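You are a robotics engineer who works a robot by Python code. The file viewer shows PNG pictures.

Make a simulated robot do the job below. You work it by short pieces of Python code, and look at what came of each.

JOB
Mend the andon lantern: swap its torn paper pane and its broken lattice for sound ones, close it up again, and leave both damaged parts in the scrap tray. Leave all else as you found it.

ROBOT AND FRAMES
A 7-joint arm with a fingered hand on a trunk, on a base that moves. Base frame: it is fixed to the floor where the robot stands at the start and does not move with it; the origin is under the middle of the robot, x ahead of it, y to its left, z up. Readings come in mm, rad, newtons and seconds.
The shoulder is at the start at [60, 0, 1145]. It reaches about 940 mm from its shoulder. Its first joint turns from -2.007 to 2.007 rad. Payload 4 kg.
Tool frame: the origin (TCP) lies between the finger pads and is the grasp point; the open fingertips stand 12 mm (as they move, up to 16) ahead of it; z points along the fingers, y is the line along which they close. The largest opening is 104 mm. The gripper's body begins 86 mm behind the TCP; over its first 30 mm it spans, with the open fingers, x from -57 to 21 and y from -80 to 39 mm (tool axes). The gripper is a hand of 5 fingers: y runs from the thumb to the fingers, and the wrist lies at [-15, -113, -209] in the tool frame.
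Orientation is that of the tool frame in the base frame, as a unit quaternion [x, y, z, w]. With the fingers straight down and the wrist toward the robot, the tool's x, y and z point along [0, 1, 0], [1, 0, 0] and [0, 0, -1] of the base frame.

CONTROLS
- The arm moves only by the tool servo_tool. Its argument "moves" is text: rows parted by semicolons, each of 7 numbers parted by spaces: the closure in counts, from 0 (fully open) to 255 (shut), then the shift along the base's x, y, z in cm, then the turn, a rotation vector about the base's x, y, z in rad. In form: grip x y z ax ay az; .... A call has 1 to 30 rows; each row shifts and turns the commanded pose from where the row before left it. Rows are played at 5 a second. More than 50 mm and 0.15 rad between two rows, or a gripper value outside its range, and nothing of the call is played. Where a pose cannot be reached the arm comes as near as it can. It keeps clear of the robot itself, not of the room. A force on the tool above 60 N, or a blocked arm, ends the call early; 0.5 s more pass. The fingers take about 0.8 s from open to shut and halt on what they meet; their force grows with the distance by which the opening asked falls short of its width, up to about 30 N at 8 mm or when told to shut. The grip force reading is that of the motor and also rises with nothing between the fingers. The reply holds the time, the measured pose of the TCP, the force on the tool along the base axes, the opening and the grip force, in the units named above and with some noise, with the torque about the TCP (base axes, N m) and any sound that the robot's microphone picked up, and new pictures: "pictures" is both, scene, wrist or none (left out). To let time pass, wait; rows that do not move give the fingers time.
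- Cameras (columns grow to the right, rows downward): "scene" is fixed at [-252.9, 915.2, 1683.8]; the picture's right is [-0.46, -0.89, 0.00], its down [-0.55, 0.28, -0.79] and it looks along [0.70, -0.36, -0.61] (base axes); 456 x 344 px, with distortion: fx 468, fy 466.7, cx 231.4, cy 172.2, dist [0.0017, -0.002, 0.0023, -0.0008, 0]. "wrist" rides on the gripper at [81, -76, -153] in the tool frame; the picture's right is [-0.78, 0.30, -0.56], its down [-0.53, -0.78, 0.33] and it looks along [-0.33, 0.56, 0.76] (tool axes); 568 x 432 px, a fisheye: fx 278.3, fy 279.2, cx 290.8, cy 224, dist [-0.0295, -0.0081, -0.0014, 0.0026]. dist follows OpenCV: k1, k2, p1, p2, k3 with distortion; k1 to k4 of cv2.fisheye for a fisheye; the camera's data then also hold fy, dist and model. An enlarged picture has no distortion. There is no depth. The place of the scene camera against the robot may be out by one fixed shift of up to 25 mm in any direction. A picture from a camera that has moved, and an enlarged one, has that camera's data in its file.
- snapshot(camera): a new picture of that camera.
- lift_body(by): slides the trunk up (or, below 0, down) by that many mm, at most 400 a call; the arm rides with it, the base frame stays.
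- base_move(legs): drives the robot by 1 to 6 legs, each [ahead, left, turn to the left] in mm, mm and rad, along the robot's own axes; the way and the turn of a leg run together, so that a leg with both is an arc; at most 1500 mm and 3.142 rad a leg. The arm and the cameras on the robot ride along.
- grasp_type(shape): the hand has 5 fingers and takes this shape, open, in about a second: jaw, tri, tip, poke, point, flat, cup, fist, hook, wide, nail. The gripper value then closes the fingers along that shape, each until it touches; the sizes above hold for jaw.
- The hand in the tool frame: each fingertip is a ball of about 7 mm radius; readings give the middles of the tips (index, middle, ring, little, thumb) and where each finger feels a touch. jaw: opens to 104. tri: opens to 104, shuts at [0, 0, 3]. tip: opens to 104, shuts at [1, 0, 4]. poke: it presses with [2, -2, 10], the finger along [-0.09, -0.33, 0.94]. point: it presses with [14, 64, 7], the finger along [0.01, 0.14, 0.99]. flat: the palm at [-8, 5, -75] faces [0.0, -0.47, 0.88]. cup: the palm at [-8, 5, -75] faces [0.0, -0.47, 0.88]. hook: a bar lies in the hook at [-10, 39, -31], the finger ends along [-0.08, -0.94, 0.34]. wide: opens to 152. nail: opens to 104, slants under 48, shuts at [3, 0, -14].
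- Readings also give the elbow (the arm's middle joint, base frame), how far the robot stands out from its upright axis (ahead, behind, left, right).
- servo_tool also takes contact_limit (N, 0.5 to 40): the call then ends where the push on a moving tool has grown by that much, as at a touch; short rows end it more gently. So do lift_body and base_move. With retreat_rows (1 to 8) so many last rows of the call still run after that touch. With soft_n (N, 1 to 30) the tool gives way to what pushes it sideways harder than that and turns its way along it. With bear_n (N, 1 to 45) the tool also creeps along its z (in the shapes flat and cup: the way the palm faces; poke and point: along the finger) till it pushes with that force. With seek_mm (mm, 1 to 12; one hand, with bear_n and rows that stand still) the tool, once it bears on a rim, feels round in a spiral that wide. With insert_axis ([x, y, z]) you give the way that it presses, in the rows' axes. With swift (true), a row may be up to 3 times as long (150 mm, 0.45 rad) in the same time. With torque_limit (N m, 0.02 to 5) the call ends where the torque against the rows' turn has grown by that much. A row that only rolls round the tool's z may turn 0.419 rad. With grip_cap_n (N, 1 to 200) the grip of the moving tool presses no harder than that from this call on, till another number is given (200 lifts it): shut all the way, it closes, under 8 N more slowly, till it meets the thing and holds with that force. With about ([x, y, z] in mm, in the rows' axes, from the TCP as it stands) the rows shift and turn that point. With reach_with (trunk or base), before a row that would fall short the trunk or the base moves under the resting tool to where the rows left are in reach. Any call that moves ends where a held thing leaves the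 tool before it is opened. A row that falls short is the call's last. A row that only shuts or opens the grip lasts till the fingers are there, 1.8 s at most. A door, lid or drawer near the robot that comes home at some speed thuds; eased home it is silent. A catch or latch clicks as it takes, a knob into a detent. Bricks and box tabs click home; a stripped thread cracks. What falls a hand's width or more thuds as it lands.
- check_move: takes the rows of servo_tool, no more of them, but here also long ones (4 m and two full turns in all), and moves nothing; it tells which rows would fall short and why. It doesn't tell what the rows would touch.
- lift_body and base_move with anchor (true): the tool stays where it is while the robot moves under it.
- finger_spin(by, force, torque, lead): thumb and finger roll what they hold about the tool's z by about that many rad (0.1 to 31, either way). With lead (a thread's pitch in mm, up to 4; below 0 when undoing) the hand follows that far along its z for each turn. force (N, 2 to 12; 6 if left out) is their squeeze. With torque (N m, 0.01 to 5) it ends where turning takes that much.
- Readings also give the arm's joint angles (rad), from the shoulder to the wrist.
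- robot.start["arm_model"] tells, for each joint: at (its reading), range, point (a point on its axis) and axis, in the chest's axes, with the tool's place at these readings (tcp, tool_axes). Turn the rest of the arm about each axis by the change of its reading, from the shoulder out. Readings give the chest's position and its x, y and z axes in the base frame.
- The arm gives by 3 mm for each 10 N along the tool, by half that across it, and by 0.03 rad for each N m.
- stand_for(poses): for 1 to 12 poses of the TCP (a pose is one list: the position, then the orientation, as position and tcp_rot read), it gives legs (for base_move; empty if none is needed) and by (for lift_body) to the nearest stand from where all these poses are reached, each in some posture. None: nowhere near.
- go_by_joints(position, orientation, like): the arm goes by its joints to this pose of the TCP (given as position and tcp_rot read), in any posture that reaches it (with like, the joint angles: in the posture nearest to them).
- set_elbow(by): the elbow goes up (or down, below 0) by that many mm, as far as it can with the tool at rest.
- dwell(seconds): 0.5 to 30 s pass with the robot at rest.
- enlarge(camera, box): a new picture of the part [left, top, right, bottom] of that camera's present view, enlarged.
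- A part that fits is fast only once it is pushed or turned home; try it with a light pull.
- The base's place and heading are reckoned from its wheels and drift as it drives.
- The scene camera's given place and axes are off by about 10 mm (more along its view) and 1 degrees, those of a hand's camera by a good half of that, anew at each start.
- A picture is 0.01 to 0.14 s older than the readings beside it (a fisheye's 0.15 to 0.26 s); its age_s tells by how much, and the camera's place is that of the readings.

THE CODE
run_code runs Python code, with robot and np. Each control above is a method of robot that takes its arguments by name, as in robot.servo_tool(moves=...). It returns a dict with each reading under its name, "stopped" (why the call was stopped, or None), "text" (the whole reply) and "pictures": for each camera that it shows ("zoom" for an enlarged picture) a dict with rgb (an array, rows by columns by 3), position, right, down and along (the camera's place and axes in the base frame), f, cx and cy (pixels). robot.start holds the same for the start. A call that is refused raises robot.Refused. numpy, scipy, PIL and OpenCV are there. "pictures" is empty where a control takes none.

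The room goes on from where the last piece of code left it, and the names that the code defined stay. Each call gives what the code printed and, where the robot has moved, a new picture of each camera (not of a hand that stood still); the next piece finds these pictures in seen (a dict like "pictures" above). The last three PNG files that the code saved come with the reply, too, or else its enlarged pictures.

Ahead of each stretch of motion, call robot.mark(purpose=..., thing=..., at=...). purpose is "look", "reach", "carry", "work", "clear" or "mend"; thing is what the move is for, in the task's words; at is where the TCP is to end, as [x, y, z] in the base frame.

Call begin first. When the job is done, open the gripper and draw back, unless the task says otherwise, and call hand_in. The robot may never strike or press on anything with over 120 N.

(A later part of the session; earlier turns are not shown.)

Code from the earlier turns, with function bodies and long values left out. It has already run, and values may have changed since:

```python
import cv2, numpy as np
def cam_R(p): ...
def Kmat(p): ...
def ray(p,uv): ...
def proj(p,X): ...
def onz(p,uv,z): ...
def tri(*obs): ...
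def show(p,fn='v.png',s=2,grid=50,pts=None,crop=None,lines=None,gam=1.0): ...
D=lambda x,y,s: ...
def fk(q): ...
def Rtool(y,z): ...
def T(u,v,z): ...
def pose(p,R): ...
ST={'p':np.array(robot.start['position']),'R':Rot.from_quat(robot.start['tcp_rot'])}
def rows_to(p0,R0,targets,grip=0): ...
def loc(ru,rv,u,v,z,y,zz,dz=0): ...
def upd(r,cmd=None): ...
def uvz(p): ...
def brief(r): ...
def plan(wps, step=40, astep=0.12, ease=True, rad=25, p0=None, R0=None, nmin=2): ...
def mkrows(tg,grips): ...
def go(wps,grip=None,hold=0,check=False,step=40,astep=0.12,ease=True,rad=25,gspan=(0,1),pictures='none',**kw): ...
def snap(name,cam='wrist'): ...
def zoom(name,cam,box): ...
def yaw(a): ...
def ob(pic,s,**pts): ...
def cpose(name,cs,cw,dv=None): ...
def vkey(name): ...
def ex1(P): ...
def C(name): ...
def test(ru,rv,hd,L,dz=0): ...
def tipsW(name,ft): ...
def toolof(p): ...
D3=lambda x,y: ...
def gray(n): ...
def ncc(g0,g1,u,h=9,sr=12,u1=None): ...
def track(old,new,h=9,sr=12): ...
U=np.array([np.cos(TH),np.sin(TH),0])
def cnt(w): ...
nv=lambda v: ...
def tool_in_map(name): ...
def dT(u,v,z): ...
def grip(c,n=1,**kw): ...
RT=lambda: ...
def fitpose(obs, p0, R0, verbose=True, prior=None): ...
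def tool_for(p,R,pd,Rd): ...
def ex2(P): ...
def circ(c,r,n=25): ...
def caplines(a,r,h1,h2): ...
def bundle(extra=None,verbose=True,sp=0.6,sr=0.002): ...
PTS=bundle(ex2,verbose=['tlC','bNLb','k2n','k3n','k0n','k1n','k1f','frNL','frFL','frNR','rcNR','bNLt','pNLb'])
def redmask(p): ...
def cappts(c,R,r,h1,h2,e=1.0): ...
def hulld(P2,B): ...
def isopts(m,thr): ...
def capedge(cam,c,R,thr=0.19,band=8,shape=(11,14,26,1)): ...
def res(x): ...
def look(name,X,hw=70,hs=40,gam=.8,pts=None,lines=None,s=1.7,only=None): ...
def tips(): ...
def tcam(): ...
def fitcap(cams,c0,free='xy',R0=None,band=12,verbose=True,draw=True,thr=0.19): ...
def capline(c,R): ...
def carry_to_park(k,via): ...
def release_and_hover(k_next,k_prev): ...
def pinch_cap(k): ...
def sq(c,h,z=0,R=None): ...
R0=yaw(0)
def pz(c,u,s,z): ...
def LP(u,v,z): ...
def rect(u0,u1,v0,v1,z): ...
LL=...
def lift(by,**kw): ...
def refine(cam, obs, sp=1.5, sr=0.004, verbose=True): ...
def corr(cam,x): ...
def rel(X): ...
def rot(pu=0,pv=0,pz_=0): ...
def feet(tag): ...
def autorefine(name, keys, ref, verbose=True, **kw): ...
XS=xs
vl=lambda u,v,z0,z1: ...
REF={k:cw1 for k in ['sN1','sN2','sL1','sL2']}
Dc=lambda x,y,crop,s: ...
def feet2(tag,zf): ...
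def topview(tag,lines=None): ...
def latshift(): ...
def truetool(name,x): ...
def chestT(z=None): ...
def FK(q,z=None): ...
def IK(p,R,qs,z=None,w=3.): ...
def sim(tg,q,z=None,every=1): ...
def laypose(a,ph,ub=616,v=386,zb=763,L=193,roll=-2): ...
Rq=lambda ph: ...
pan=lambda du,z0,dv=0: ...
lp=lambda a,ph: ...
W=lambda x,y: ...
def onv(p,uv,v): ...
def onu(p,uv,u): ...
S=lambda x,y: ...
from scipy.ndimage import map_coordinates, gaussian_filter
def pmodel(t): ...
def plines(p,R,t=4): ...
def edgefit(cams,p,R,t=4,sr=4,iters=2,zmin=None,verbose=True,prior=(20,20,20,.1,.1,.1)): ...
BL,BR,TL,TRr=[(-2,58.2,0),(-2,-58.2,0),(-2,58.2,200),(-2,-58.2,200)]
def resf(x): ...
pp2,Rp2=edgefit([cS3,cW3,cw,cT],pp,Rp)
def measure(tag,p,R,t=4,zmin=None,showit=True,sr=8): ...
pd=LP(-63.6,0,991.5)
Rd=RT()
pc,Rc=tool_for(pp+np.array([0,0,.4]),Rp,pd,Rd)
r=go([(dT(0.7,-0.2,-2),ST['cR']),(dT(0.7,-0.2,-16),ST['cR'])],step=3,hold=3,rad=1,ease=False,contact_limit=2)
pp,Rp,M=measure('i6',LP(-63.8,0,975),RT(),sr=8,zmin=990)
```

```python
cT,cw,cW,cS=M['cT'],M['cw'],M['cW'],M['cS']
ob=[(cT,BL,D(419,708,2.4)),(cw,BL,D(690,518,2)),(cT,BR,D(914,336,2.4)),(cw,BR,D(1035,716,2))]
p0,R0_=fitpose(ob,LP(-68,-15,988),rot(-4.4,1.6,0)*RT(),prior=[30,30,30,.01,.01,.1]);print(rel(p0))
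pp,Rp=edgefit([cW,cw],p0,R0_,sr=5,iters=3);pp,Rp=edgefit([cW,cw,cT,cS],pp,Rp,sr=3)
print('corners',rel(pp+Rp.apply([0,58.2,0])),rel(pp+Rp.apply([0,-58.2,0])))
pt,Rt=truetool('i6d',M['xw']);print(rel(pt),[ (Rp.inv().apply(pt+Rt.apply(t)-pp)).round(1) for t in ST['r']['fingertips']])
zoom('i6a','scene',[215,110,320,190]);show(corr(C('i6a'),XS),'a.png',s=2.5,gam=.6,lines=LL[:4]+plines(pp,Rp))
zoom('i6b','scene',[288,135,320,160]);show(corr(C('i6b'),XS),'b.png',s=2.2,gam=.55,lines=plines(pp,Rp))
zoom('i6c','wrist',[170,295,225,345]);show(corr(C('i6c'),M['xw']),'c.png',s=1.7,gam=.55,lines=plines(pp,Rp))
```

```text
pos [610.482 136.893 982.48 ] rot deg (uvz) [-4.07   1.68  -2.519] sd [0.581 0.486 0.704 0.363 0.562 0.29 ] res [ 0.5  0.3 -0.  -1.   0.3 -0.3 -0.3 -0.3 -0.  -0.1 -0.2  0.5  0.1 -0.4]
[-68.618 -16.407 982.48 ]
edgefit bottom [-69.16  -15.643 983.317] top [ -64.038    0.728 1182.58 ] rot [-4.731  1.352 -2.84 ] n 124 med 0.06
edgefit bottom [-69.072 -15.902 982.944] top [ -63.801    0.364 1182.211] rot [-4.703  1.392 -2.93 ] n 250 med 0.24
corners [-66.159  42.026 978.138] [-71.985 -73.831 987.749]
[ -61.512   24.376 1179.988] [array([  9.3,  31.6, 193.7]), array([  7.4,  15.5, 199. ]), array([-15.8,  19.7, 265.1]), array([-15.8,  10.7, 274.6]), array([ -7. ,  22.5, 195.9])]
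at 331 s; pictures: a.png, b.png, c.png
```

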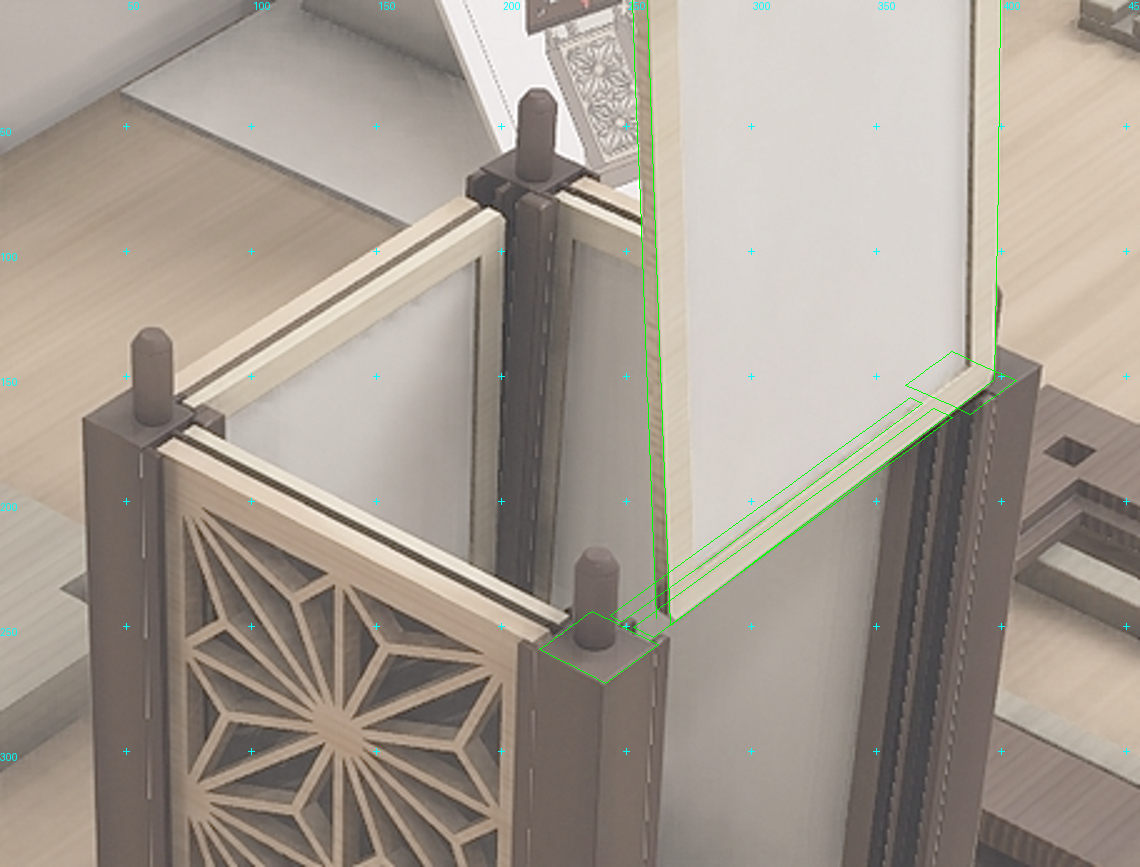

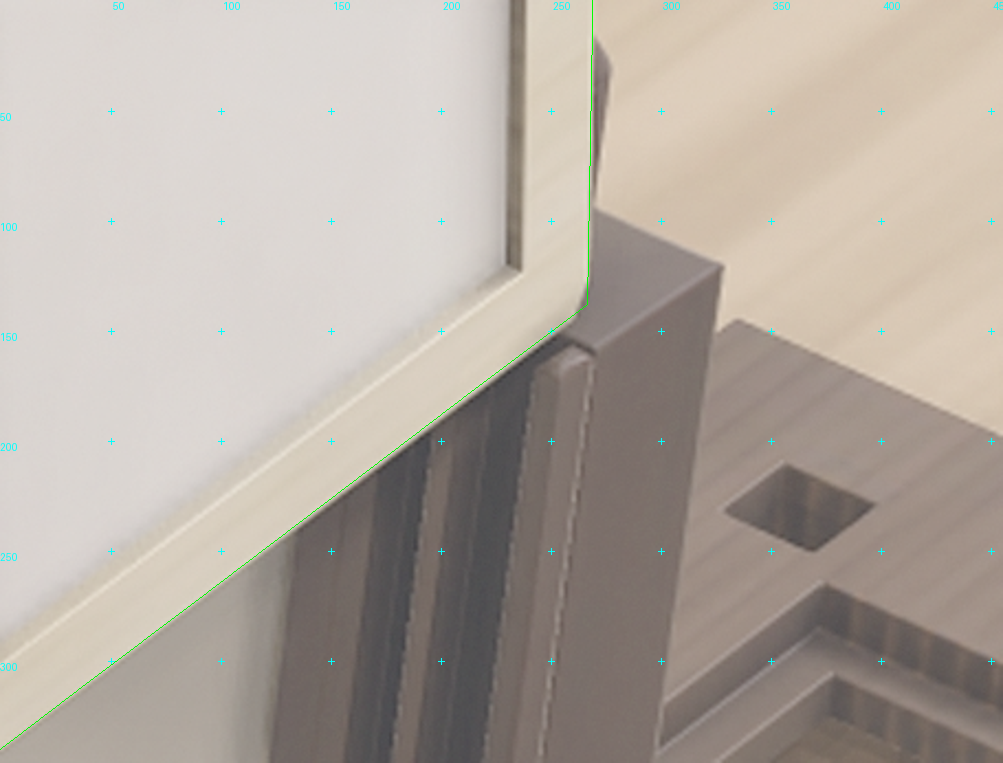

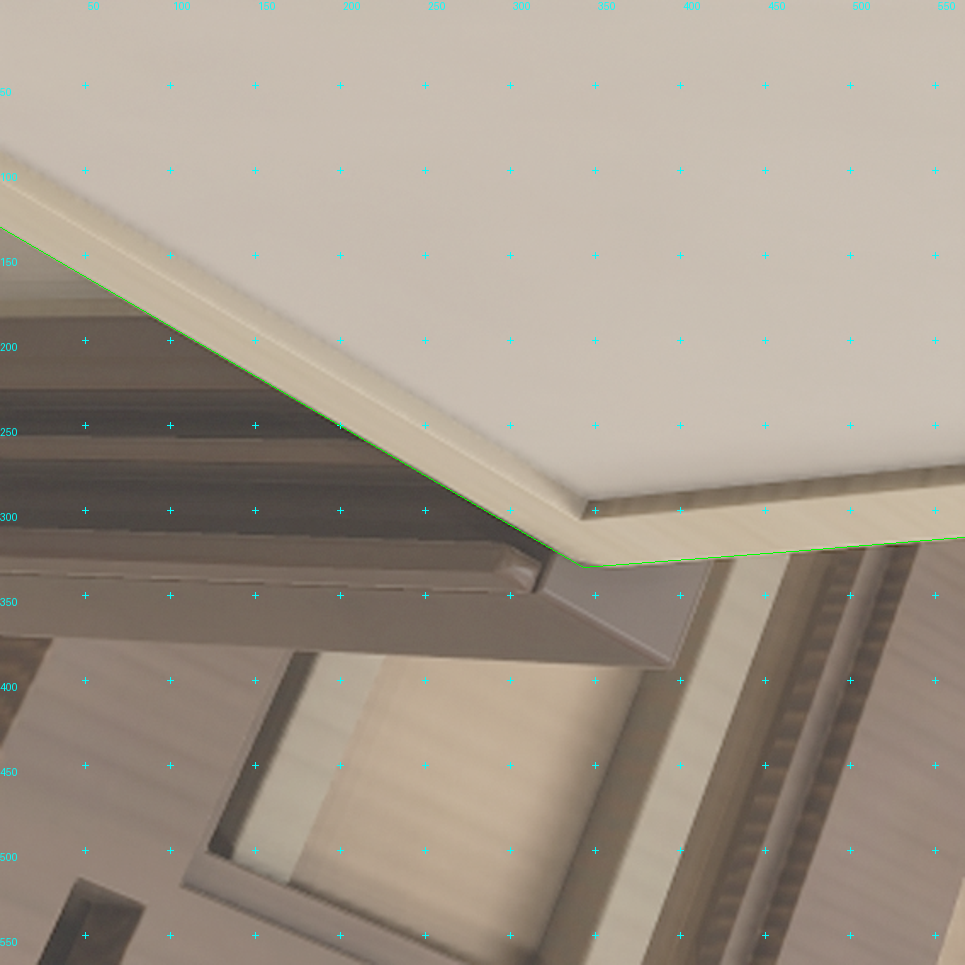

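```python
cw5,xw5=autorefine('i5d',['sN1','sN2','sL1','sL2'],REF,verbose=False);cT5=corr(C('i5t'),XS)
def gl(sg,z=986.2,du=0): return [[LP(a+du,sg*54,z-40),LP(a+du,sg*54,z),LP(b+du,sg*54,z),LP(b+du,sg*54,z-40)] for a,b in [(-68,-66.1),(-77,-75),(-61.1,-54)]]
show(cT5,'a.png',s=11,crop=(295,120,385,190),gam=.5,grid=0,lines=gl(-1))
show(cT5,'b.png',s=11,crop=(95,255,185,325),gam=.5,grid=0,lines=gl(1))
cw4,xw4=autorefine('i4d',['sN1','sN2','sL1','sL2'],REF,verbose=False)
show(cw4,'c.png',s=10,crop=(350,385,450,475),gam=.45,grid=0,lines=gl(-1))
```

```text
at 331 s; pictures: a.png, b.png, c.png
```

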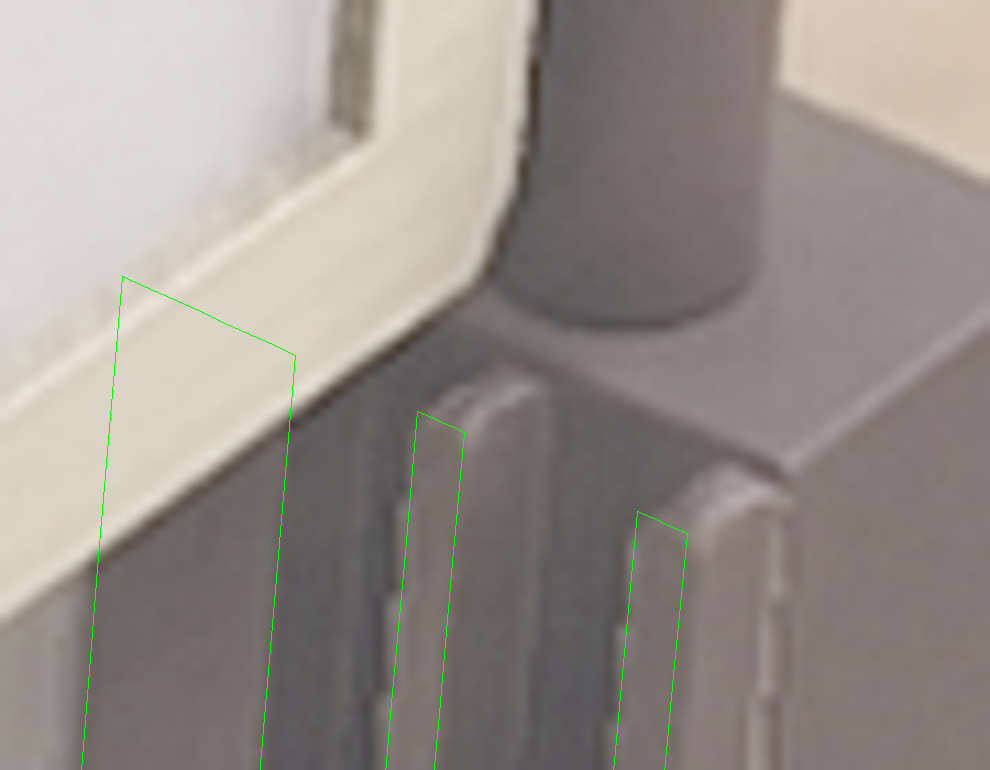

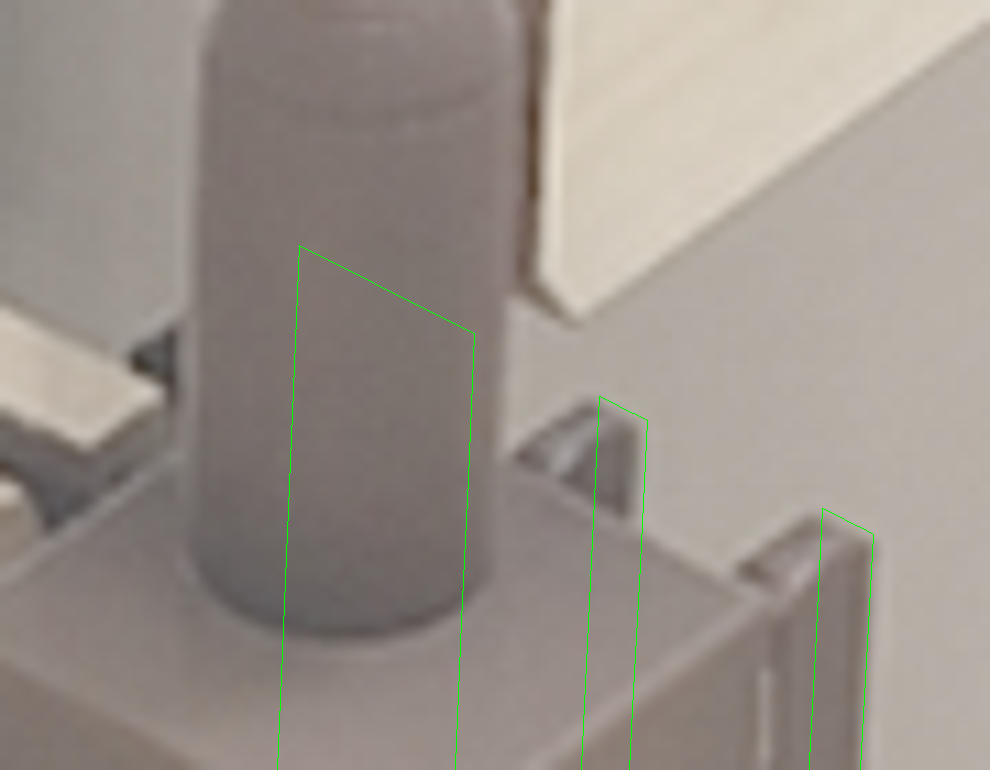

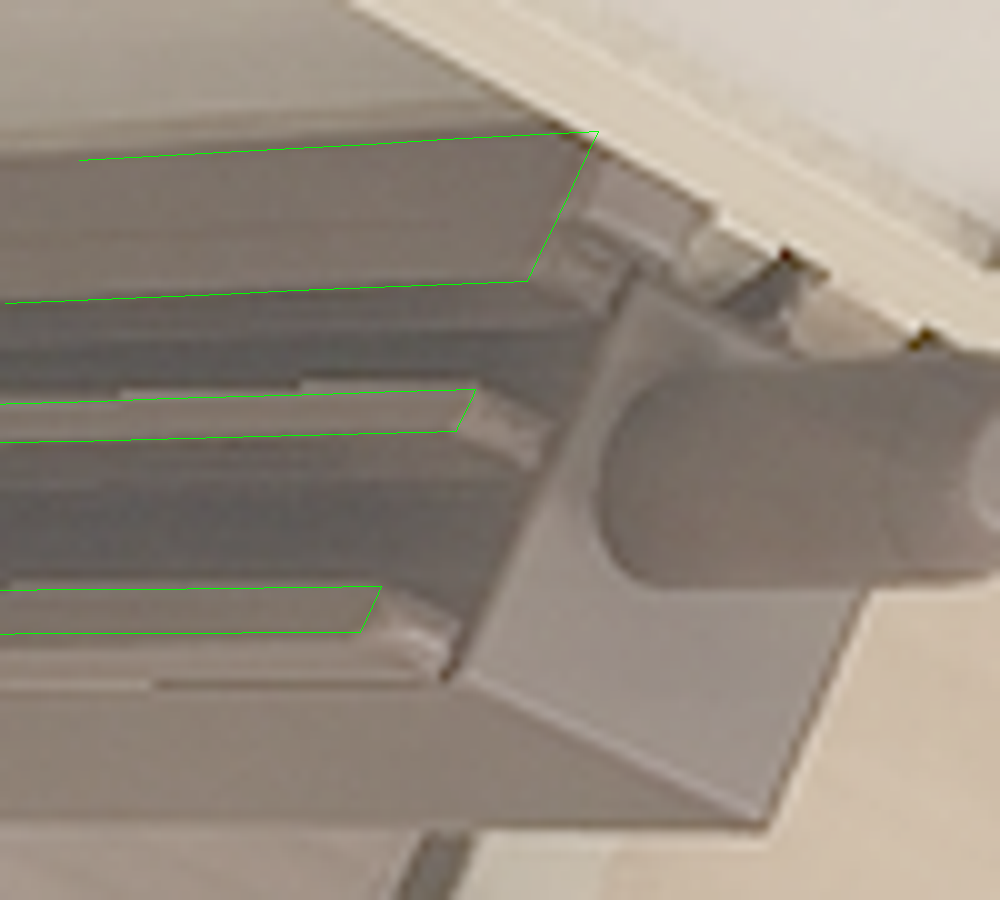

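```python
robot.mark(purpose="mend",thing="sound paper pane",at=list(dT(0,0,12)))
top=pp+Rp.apply([0,0,200])
dR=rot(4.6,0,0)
def about(dR,piv,shift): return piv+dR.apply(ST['cp']-piv)+shift, dR*ST['cR']
w1=about(rot(1.8,0,0),top,T(0,0,6.5));w2=about(dR,top,T(0.5,-0.3,11.0))
print(uvz(w1[0]),uvz(w2[0]))
r=go([w1,w2],step=3,astep=0.014,hold=4,rad=1,ease=False)
print(r['fingertips'])
pp,Rp,M=measure('i7',LP(-64,0,993),RT(),sr=14)
zoom('i7a','scene',[215,110,320,190]);show(corr(C('i7a'),XS),'c.png',s=2.5,gam=.6,lines=LL[:4])
```

```text
[ 616.509  179.185 1187.201] [ 617.009  178.929 1192.949]
t 333.0 stop None uvz [ 617.69   178.274 1192.8  ] err [ 0.681 -0.655 -0.149] [-0.006 -0.007  0.005] F [ 1.189 -0.536  0.2  ] Tq [ 0.079 -0.018 -0.02 ] w 0.0 ff 3.4 q [-1.674, 1.011, -2.128, 2.154, -2.026, -0.859, 2.281] chest [113.5, 205.6, 1163.9]
{'mean force': [-0.31, -0.24, -0.03], 'touch': [[8.6, -0.4, 4.6], [-7.9, -0.4, 4.4], None, None, [1.1, -3.7, 3.7]], "joints allow a turn about the tool's z of": [0.698, -5.585]}
[[9.0, 7.4, 4.7], [-7.9, 5.7, 4.5], [-25.1, -6.3, -62.4], [-36.7, -5.1, -68.5], [-0.3, -8.8, 3.7]]
edgefit bottom [-65.38    1.55  981.228] top [ -53.593   -9.363 1180.582] rot [ 3.088  3.419 -1.418] n 121 med 0.03
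edgefit bottom [-65.455   1.625 981.463] top [ -53.727   -9.18  1180.826] rot [ 3.059  3.4   -1.346] n 158 med 0.2
at 333 s; pictures: scene, wrist, a.png, b.png, c.png
```

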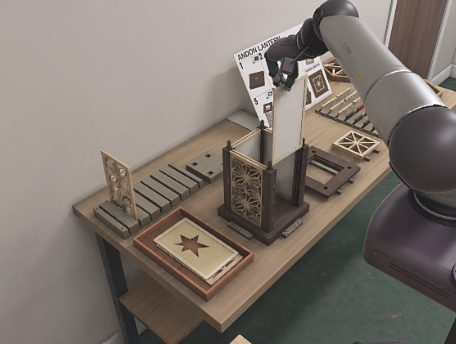

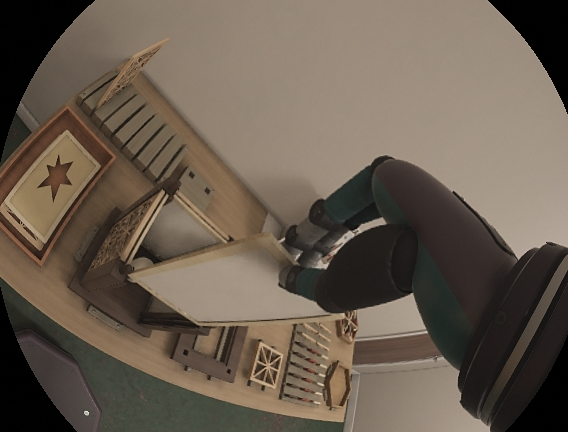

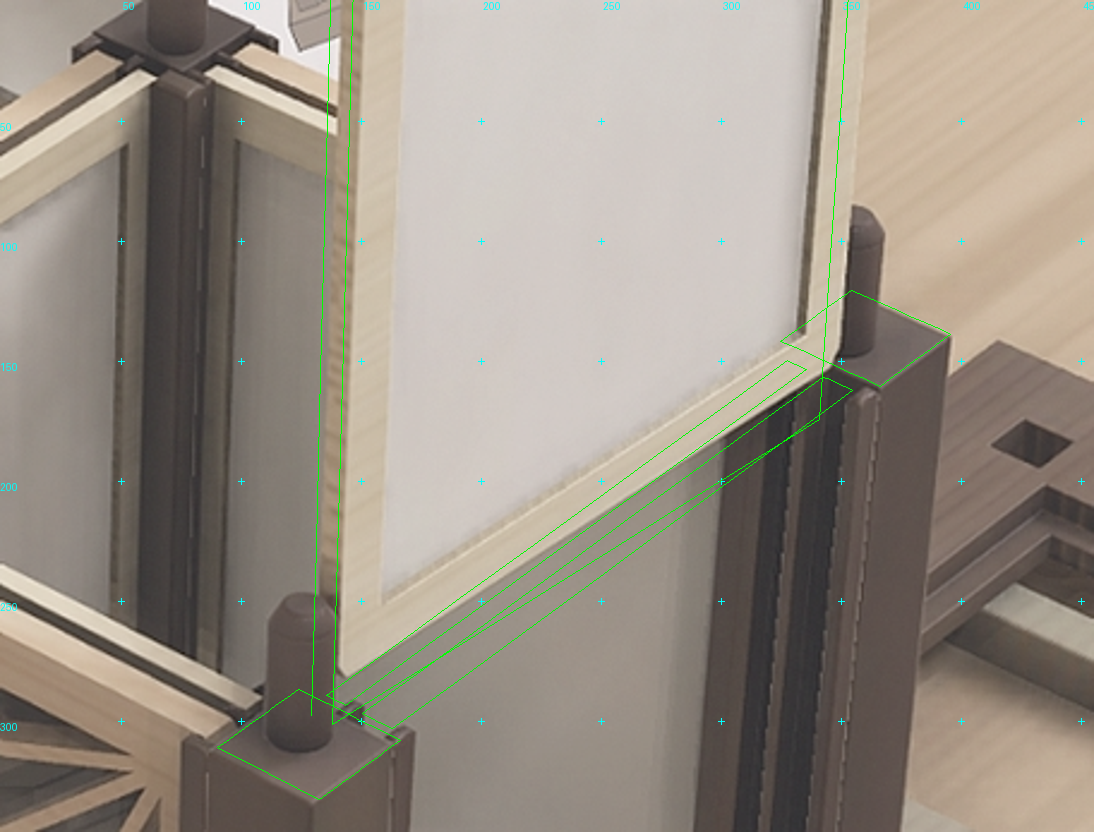

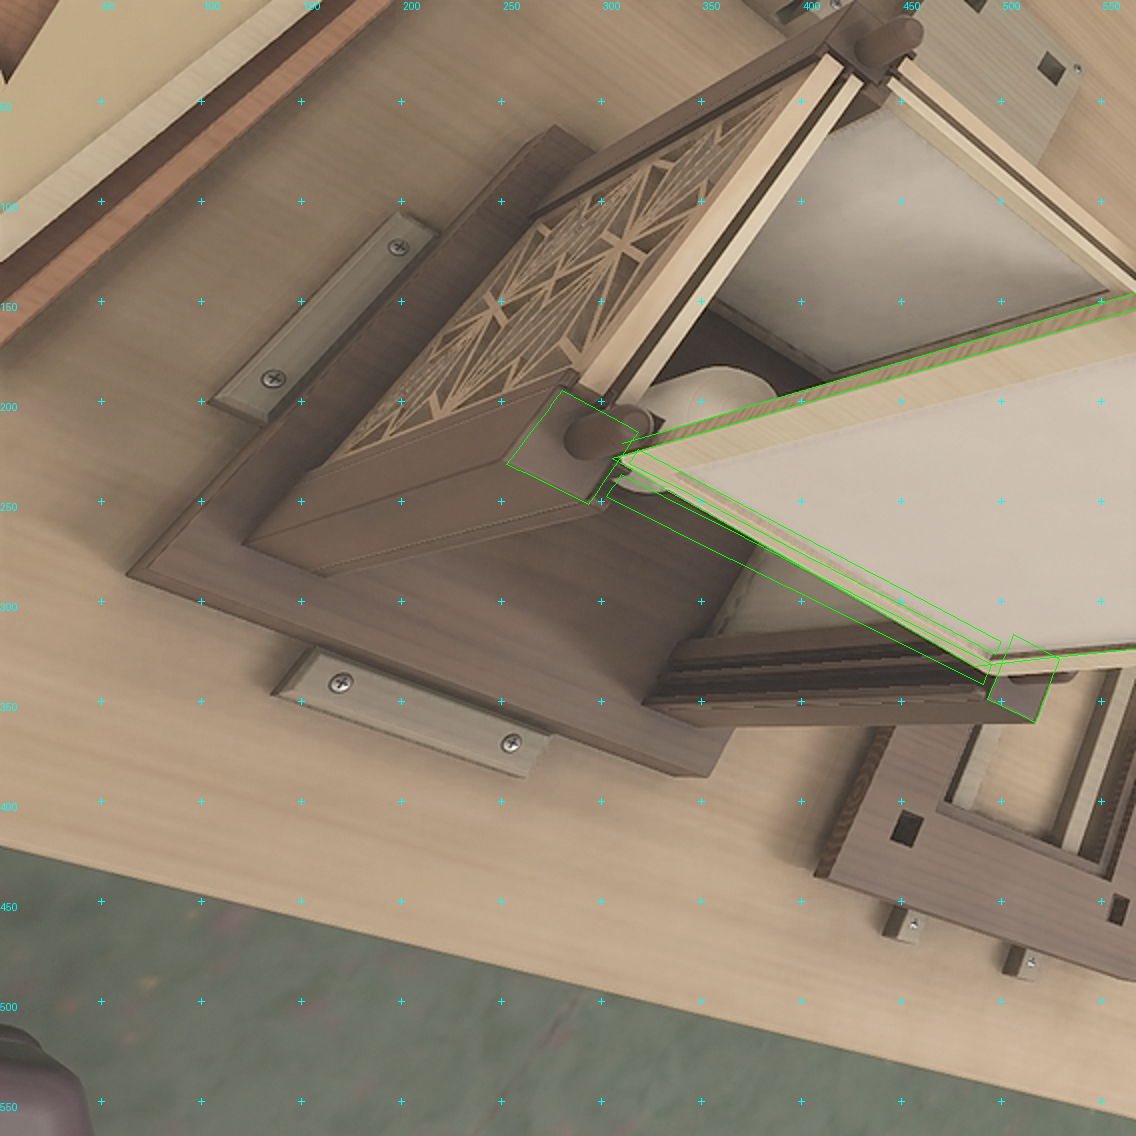

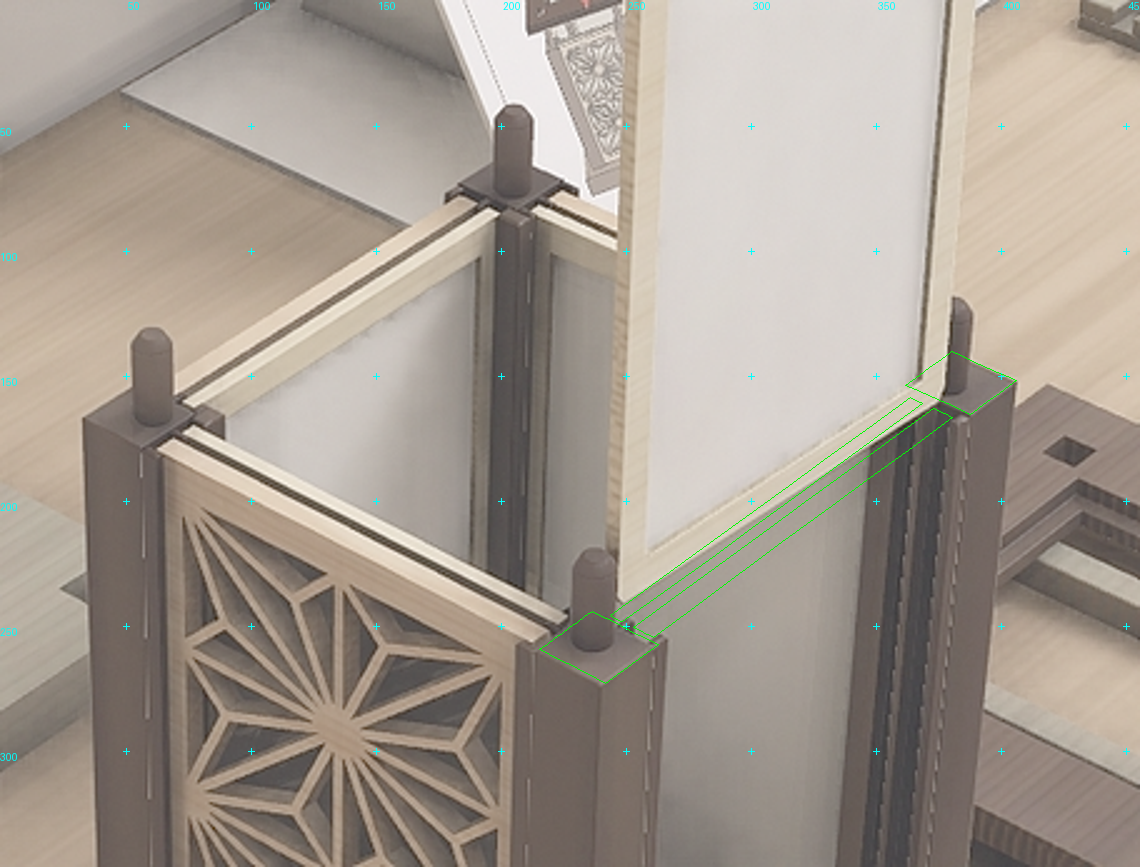

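```python
def refit(M,clk,p0,R0_,t=4,showit=True):
    h=t/2;cT,cw,cW,cS=M['cT'],M['cw'],M['cW'],M['cS']
    ob=[(cT,(-h,58.2,0),D(*clk[0],2.4)),(cT,(-h,-58.2,0),D(*clk[1],2.4)),(cw,(-h,58.2,0),D(*clk[2],2)),(cw,(-h,-58.2,0),D(*clk[3],2))]
    p,R=fitpose(ob,p0,R0_,prior=[30,30,30,.02,.02,.1],verbose=False)
    p,R=edgefit([cw],p,R,t=t,sr=3,iters=2,verbose=False,prior=(1,1,1,.05,.05,.05))
    p,R=edgefit([cW,cw],p,R,t=t,sr=4,iters=3);p,R=edgefit([cW,cw,cT,cS],p,R,t=t,sr=3)
    print('corners L',rel(p+R.apply([0,58.2,0])),'R',rel(p+R.apply([0,-58.2,0])))
    if showit: show(cT,'a.png',s=2.4,gam=.75,lines=plines(p,R,t));show(cW,'b.png',s=2,gam=.7,lines=plines(p,R,t))
    return p,R
pp,Rp=refit(M,[(338,680),(836,366),(620,460),(995,679)],LP(-66,2,992),rot(0.5,1,0)*RT())
pt,Rt=truetool('i7d',M['xw']);print(rel(pt),[ (Rp.inv().apply(pt+Rt.apply(t)-pp)).round(1) for t in ST['r']['fingertips']])
```

```text
edgefit bottom [-68.812   4.976 992.785] top [ -69.123   -0.512 1192.71 ] rot [ 1.574 -0.062 -1.998] n 94 med 0.16
edgefit bottom [-69.176   5.795 994.158] top [ -70.476    0.661 1194.088] rot [ 1.478 -0.347 -2.024] n 197 med 0.24
corners L [-67.125  63.94  995.664] R [-71.226 -52.349 992.651]
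[ -61.831   23.842 1192.187] [array([ 15.9,  30.4, 190.9]), array([ 13.9,  14.6, 196.8]), array([ -7.2,  21.4, 263.3]), array([ -7.1,  12.7, 273.1]), array([ -0.4,  21.6, 193. ])]
at 333 s; pictures: a.png, b.png
```

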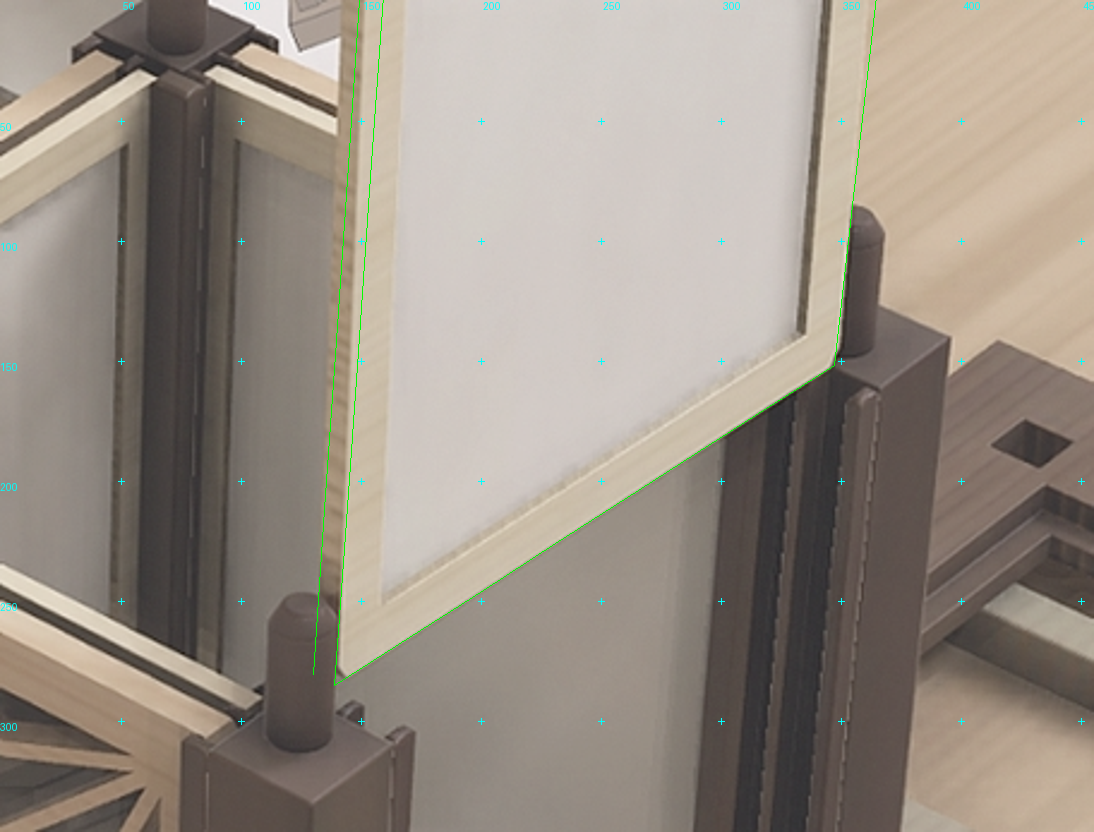

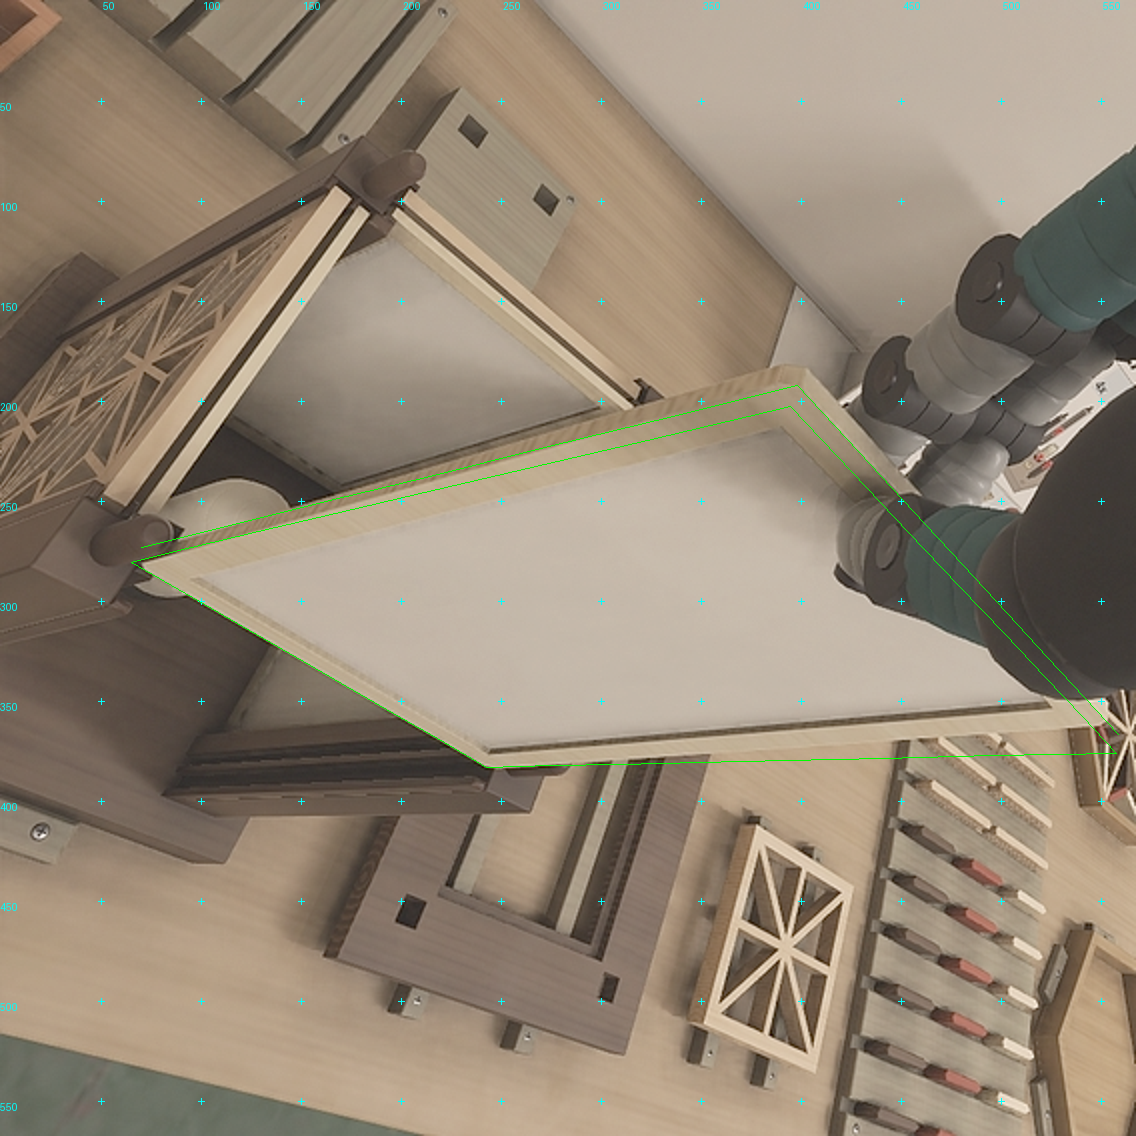

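```python
def refit(M,clk,p0,R0_,t=4,showit=True,topc=((783,386),(1110,720))):
    h=t/2;cT,cw,cW,cS=M['cT'],M['cw'],M['cW'],M['cS']
    ob=[(cT,(-h,58.2,0),D(*clk[0],2.4)),(cT,(-h,-58.2,0),D(*clk[1],2.4)),(cw,(-h,58.2,0),D(*clk[2],2)),(cw,(-h,-58.2,0),D(*clk[3],2)),(cW,(-h,58.2,200),D(*topc[0],2)),(cW,(-h,-58.2,200),D(*topc[1],2))]
    p,R=fitpose(ob,p0,R0_,verbose=True)
    p,R=edgefit([cW,cw],p,R,t=t,sr=3,iters=3);p,R=edgefit([cW,cw,cT,cS],p,R,t=t,sr=3)
    print('corners L',rel(p+R.apply([0,58.2,0])),'R',rel(p+R.apply([0,-58.2,0])))
    if showit: show(cT,'a.png',s=2.4,gam=.75,lines=plines(p,R,t));show(cW,'b.png',s=2,gam=.7,lines=plines(p,R,t))
    return p,R
pp,Rp=refit(M,[(338,680),(836,366),(620,460),(995,679)],LP(-66,2,992),rot(0.5,1,0)*RT())
pt,Rt=truetool('i7d',M['xw']);print(rel(pt),[ (Rp.inv().apply(pt+Rt.apply(t)-pp)).round(1) for t in ST['r']['fingertips']])
```

```text
pos [611.821 155.278 990.572] rot deg (uvz) [ 0.771  0.961 -1.807] sd [0.451 0.389 0.589 0.128 0.21  0.271] res [ 1.1  5.4  0.1 -0.7 -0.  -0.4  0.  -3.5  0.6 -0.9 -0.6  2.2]
edgefit bottom [-68.701   3.692 992.146] top [ -64.231   -0.262 1192.057] rot [ 1.108  1.302 -2.219] n 124 med 0.03
edgefit bottom [-69.081   4.759 993.807] top [ -65.69     0.932 1193.741] rot [ 1.078  0.992 -2.133] n 244 med 0.29
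corners L [-66.905  62.909 994.883] R [-71.257 -53.39  992.731]
[ -61.831   23.842 1192.187] [array([ 11.3,  30.1, 191.8]), array([  9.2,  14.2, 197.5]), array([-13.5,  20.5, 263.5]), array([-13.6,  11.7, 273.3]), array([ -5.1,  21.2, 193.4])]
at 333 s; pictures: a.png, b.png
```

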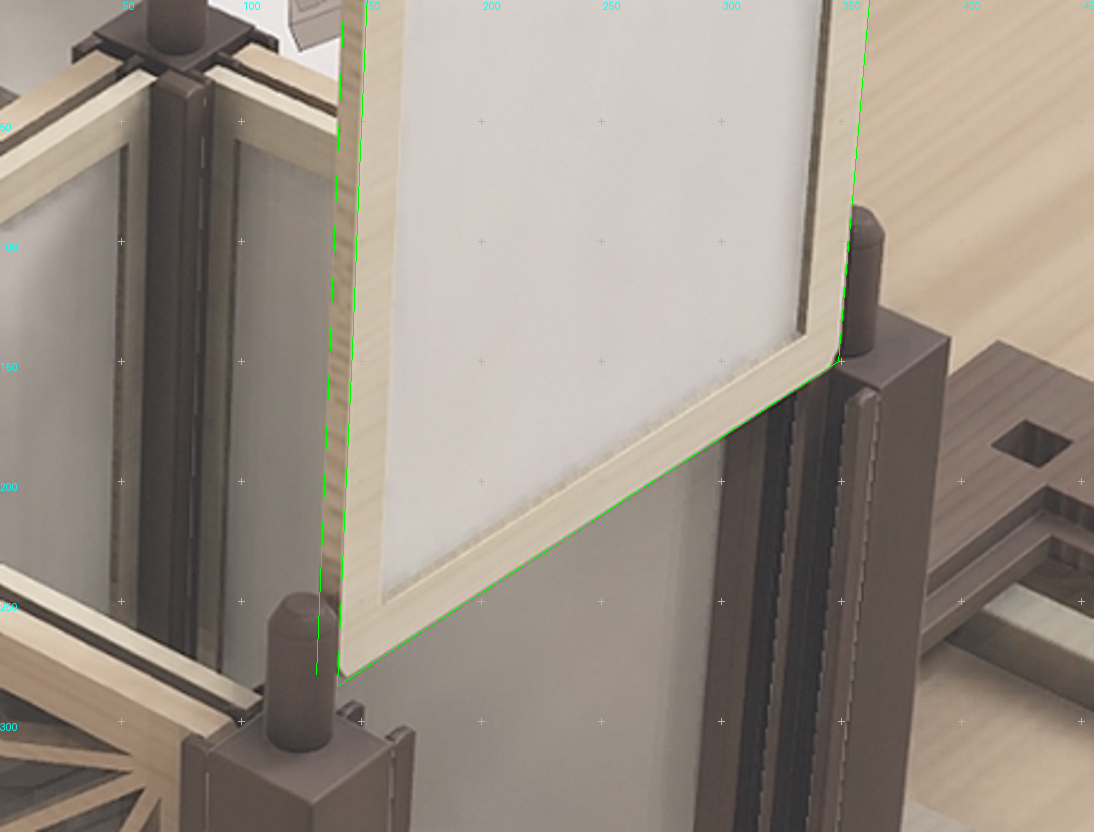

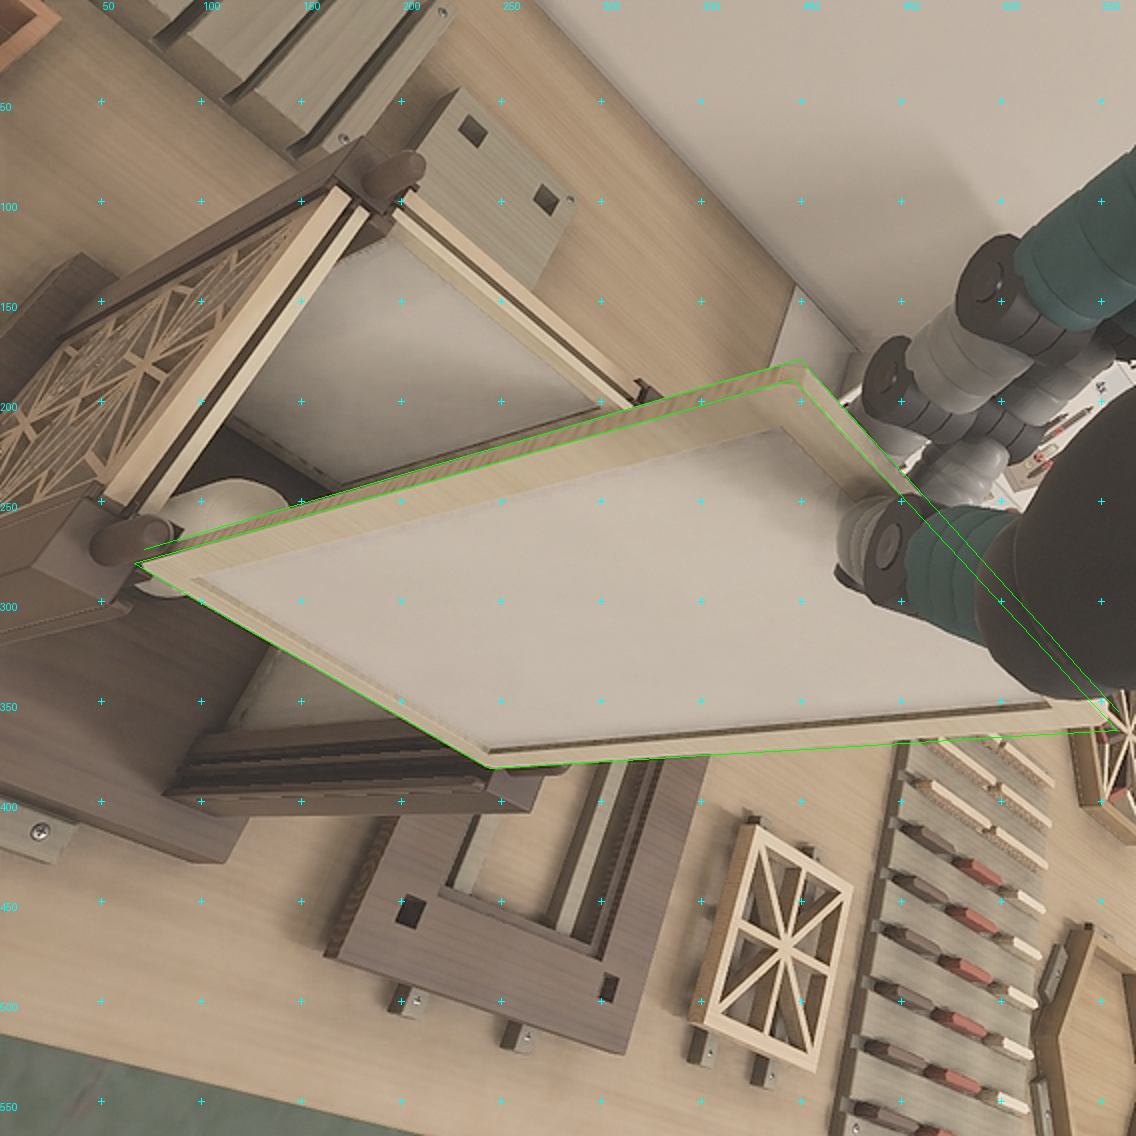

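```python
def wfit(M,p,R,t=4,zmin=None,sr=3):
    p,R=edgefit([M['cW'],M['cw']],p,R,t=t,sr=sr,iters=3,zmin=zmin)
    print('corners L',rel(p+R.apply([0,58.2,0])),'R',rel(p+R.apply([0,-58.2,0])));return p,R
def shots(tag):
    w=snap('tmpw');w['cam']='wrist';c0=C('tmpw')
    uu=np.array(proj(c0,np.array([PTS[k] for k in ['sN1','sN2','sL1','sL2']]+[LP(-66,-66,1011),LP(-66,66,1011)])));lo=uu.min(0)-10;hi=uu.max(0)+10;c=(lo+hi)/2;h=(hi-lo).max()/2
    zoom(tag+'d','wrist',[c[0]-h,c[1]-h,c[0]+h,c[1]+h]);cw,xw=autorefine(tag+'d',['sN1','sN2','sL1','sL2'],REF,verbose=False)
    zoom(tag+'w','wrist',[115,200,350,340]);zoom(tag+'t','scene',[252,125,317,175]);zoom(tag+'s','scene',[250,60,325,172])
    pt,Rt=truetool(tag+'d',xw)
    return dict(cw=cw,cW=corr(C(tag+'w'),xw),cT=corr(C(tag+'t'),XS),cS=corr(C(tag+'s'),XS),xw=xw,pt=pt,Rt=Rt)
def edgescore(cams,p,R,t):
    sc=0
    for c in cams:
        if 'gm' not in c:
            g=gaussian_filter(c['rgb'].astype(float),(1.2,1.2,0));c['gm']=np.minimum(np.sqrt((np.gradient(g,axis=0)**2+np.gradient(g,axis=1)**2).sum(2)),14)
        m=np.concatenate([np.linspace(a,b,25) for a,b in pmodel(t)]);u=np.array(proj(c,p+R.apply(m)))
        sc+=map_coordinates(c['gm'],[u[:,1],u[:,0]],order=1,cval=0).sum()
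    return sc
def track_panel(M,inh,t=4,zmin=None):
    # inh: panel pose in the tool frame; search turns about the grip point, then refine on edges
    pt,Rt=M['pt'],M['Rt'];p=pt+Rt.apply(inh[0]);R=Rt*inh[1];piv=pt+Rt.apply([0,-1.5,4]);best=[]
    for a in np.arange(-4,4.1,.5):
        for b in np.arange(-4,4.1,.5):
            for c in np.arange(-3,3.1,1):
                d=rot(a,b,c);best.append((edgescore([M['cW']],piv+d.apply(p-piv),d*R,t),a,b,c))
    best.sort(reverse=True);_,a,b,c=best[0];d=rot(a,b,c);print('search',a,b,c)
    return wfit(M,piv+d.apply(p-piv),d*R,t=t,zmin=zmin)
def inhand(M,p,R): return (M['Rt'].inv().apply(p-M['pt']),M['Rt'].inv()*R)
M['pt'],M['Rt']=pt,Rt
pp,Rp=wfit(M,LP(-68.7,3.7,992.15),rot(1.108,1.302,-2.219)*RT());INH=inhand(M,pp,Rp)
pd=LP(-63.4,0,990.5)
pc,Rc=tool_for(pp,Rp,pd,RT());print(uvz(pc),np.degrees(uvz((Rc*R0.inv()).as_rotvec())))
robot.mark(purpose="mend",thing="sound paper pane",at=list(pc))
r=go([(pc,Rc)],step=3,astep=0.012,hold=4,ease=False)
print(r['fingertips'])
M=shots('i8');pp,Rp=track_panel(M,INH)
show(M['cT'],'a.png',s=2.4,gam=.6,lines=plines(pp,Rp)+gl(1)+gl(-1));show(M['cW'],'b.png',s=2,gam=.7,lines=plines(pp,Rp))
```

```text
edgefit bottom [-68.673   3.659 992.077] top [ -64.174   -0.321 1191.987] rot [ 1.115  1.311 -2.223] n 124 med 0.01
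corners L [-66.402  61.804 993.184] R [-70.943 -54.486 990.97 ]
[ 616.758  179.325 1190.993] [-19.483  -9.231   0.319]
t 334.9 stop None uvz [ 616.998  178.417 1191.1  ] err [ 0.24  -0.908  0.107] [-0.004  0.001 -0.003] F [0.572 0.112 0.5  ] Tq [0.01  0.028 0.01 ] w 0.0 ff 4.4 q [-1.7, 1.002, -2.129, 2.182, -1.997, -0.824, 2.222] chest [113.5, 205.6, 1163.9]
{'mean force': [0.1, -0.09, -0.26], 'touch': [[8.7, 0.5, 3.9], [-7.6, -0.2, 6.7], None, None, [0.7, -3.3, 4.2]], "joints allow a turn about the tool's z of": [0.698, -0.524]}
[[9.0, 7.4, 4.7], [-7.9, 5.7, 4.5], [-25.1, -6.3, -62.4], [-36.7, -5.1, -68.5], [-0.3, -8.8, 3.7]]
search 0.5 -0.5 0.0
edgefit bottom [-63.084   2.493 990.35 ] top [ -64.283    0.297 1190.334] rot [ 0.63  -0.343 -0.147] n 119 med 0.03
corners L [-62.937  60.69  990.99 ] R [-63.231 -55.703 989.71 ]
at 335 s; pictures: scene, wrist, a.png, b.png
```

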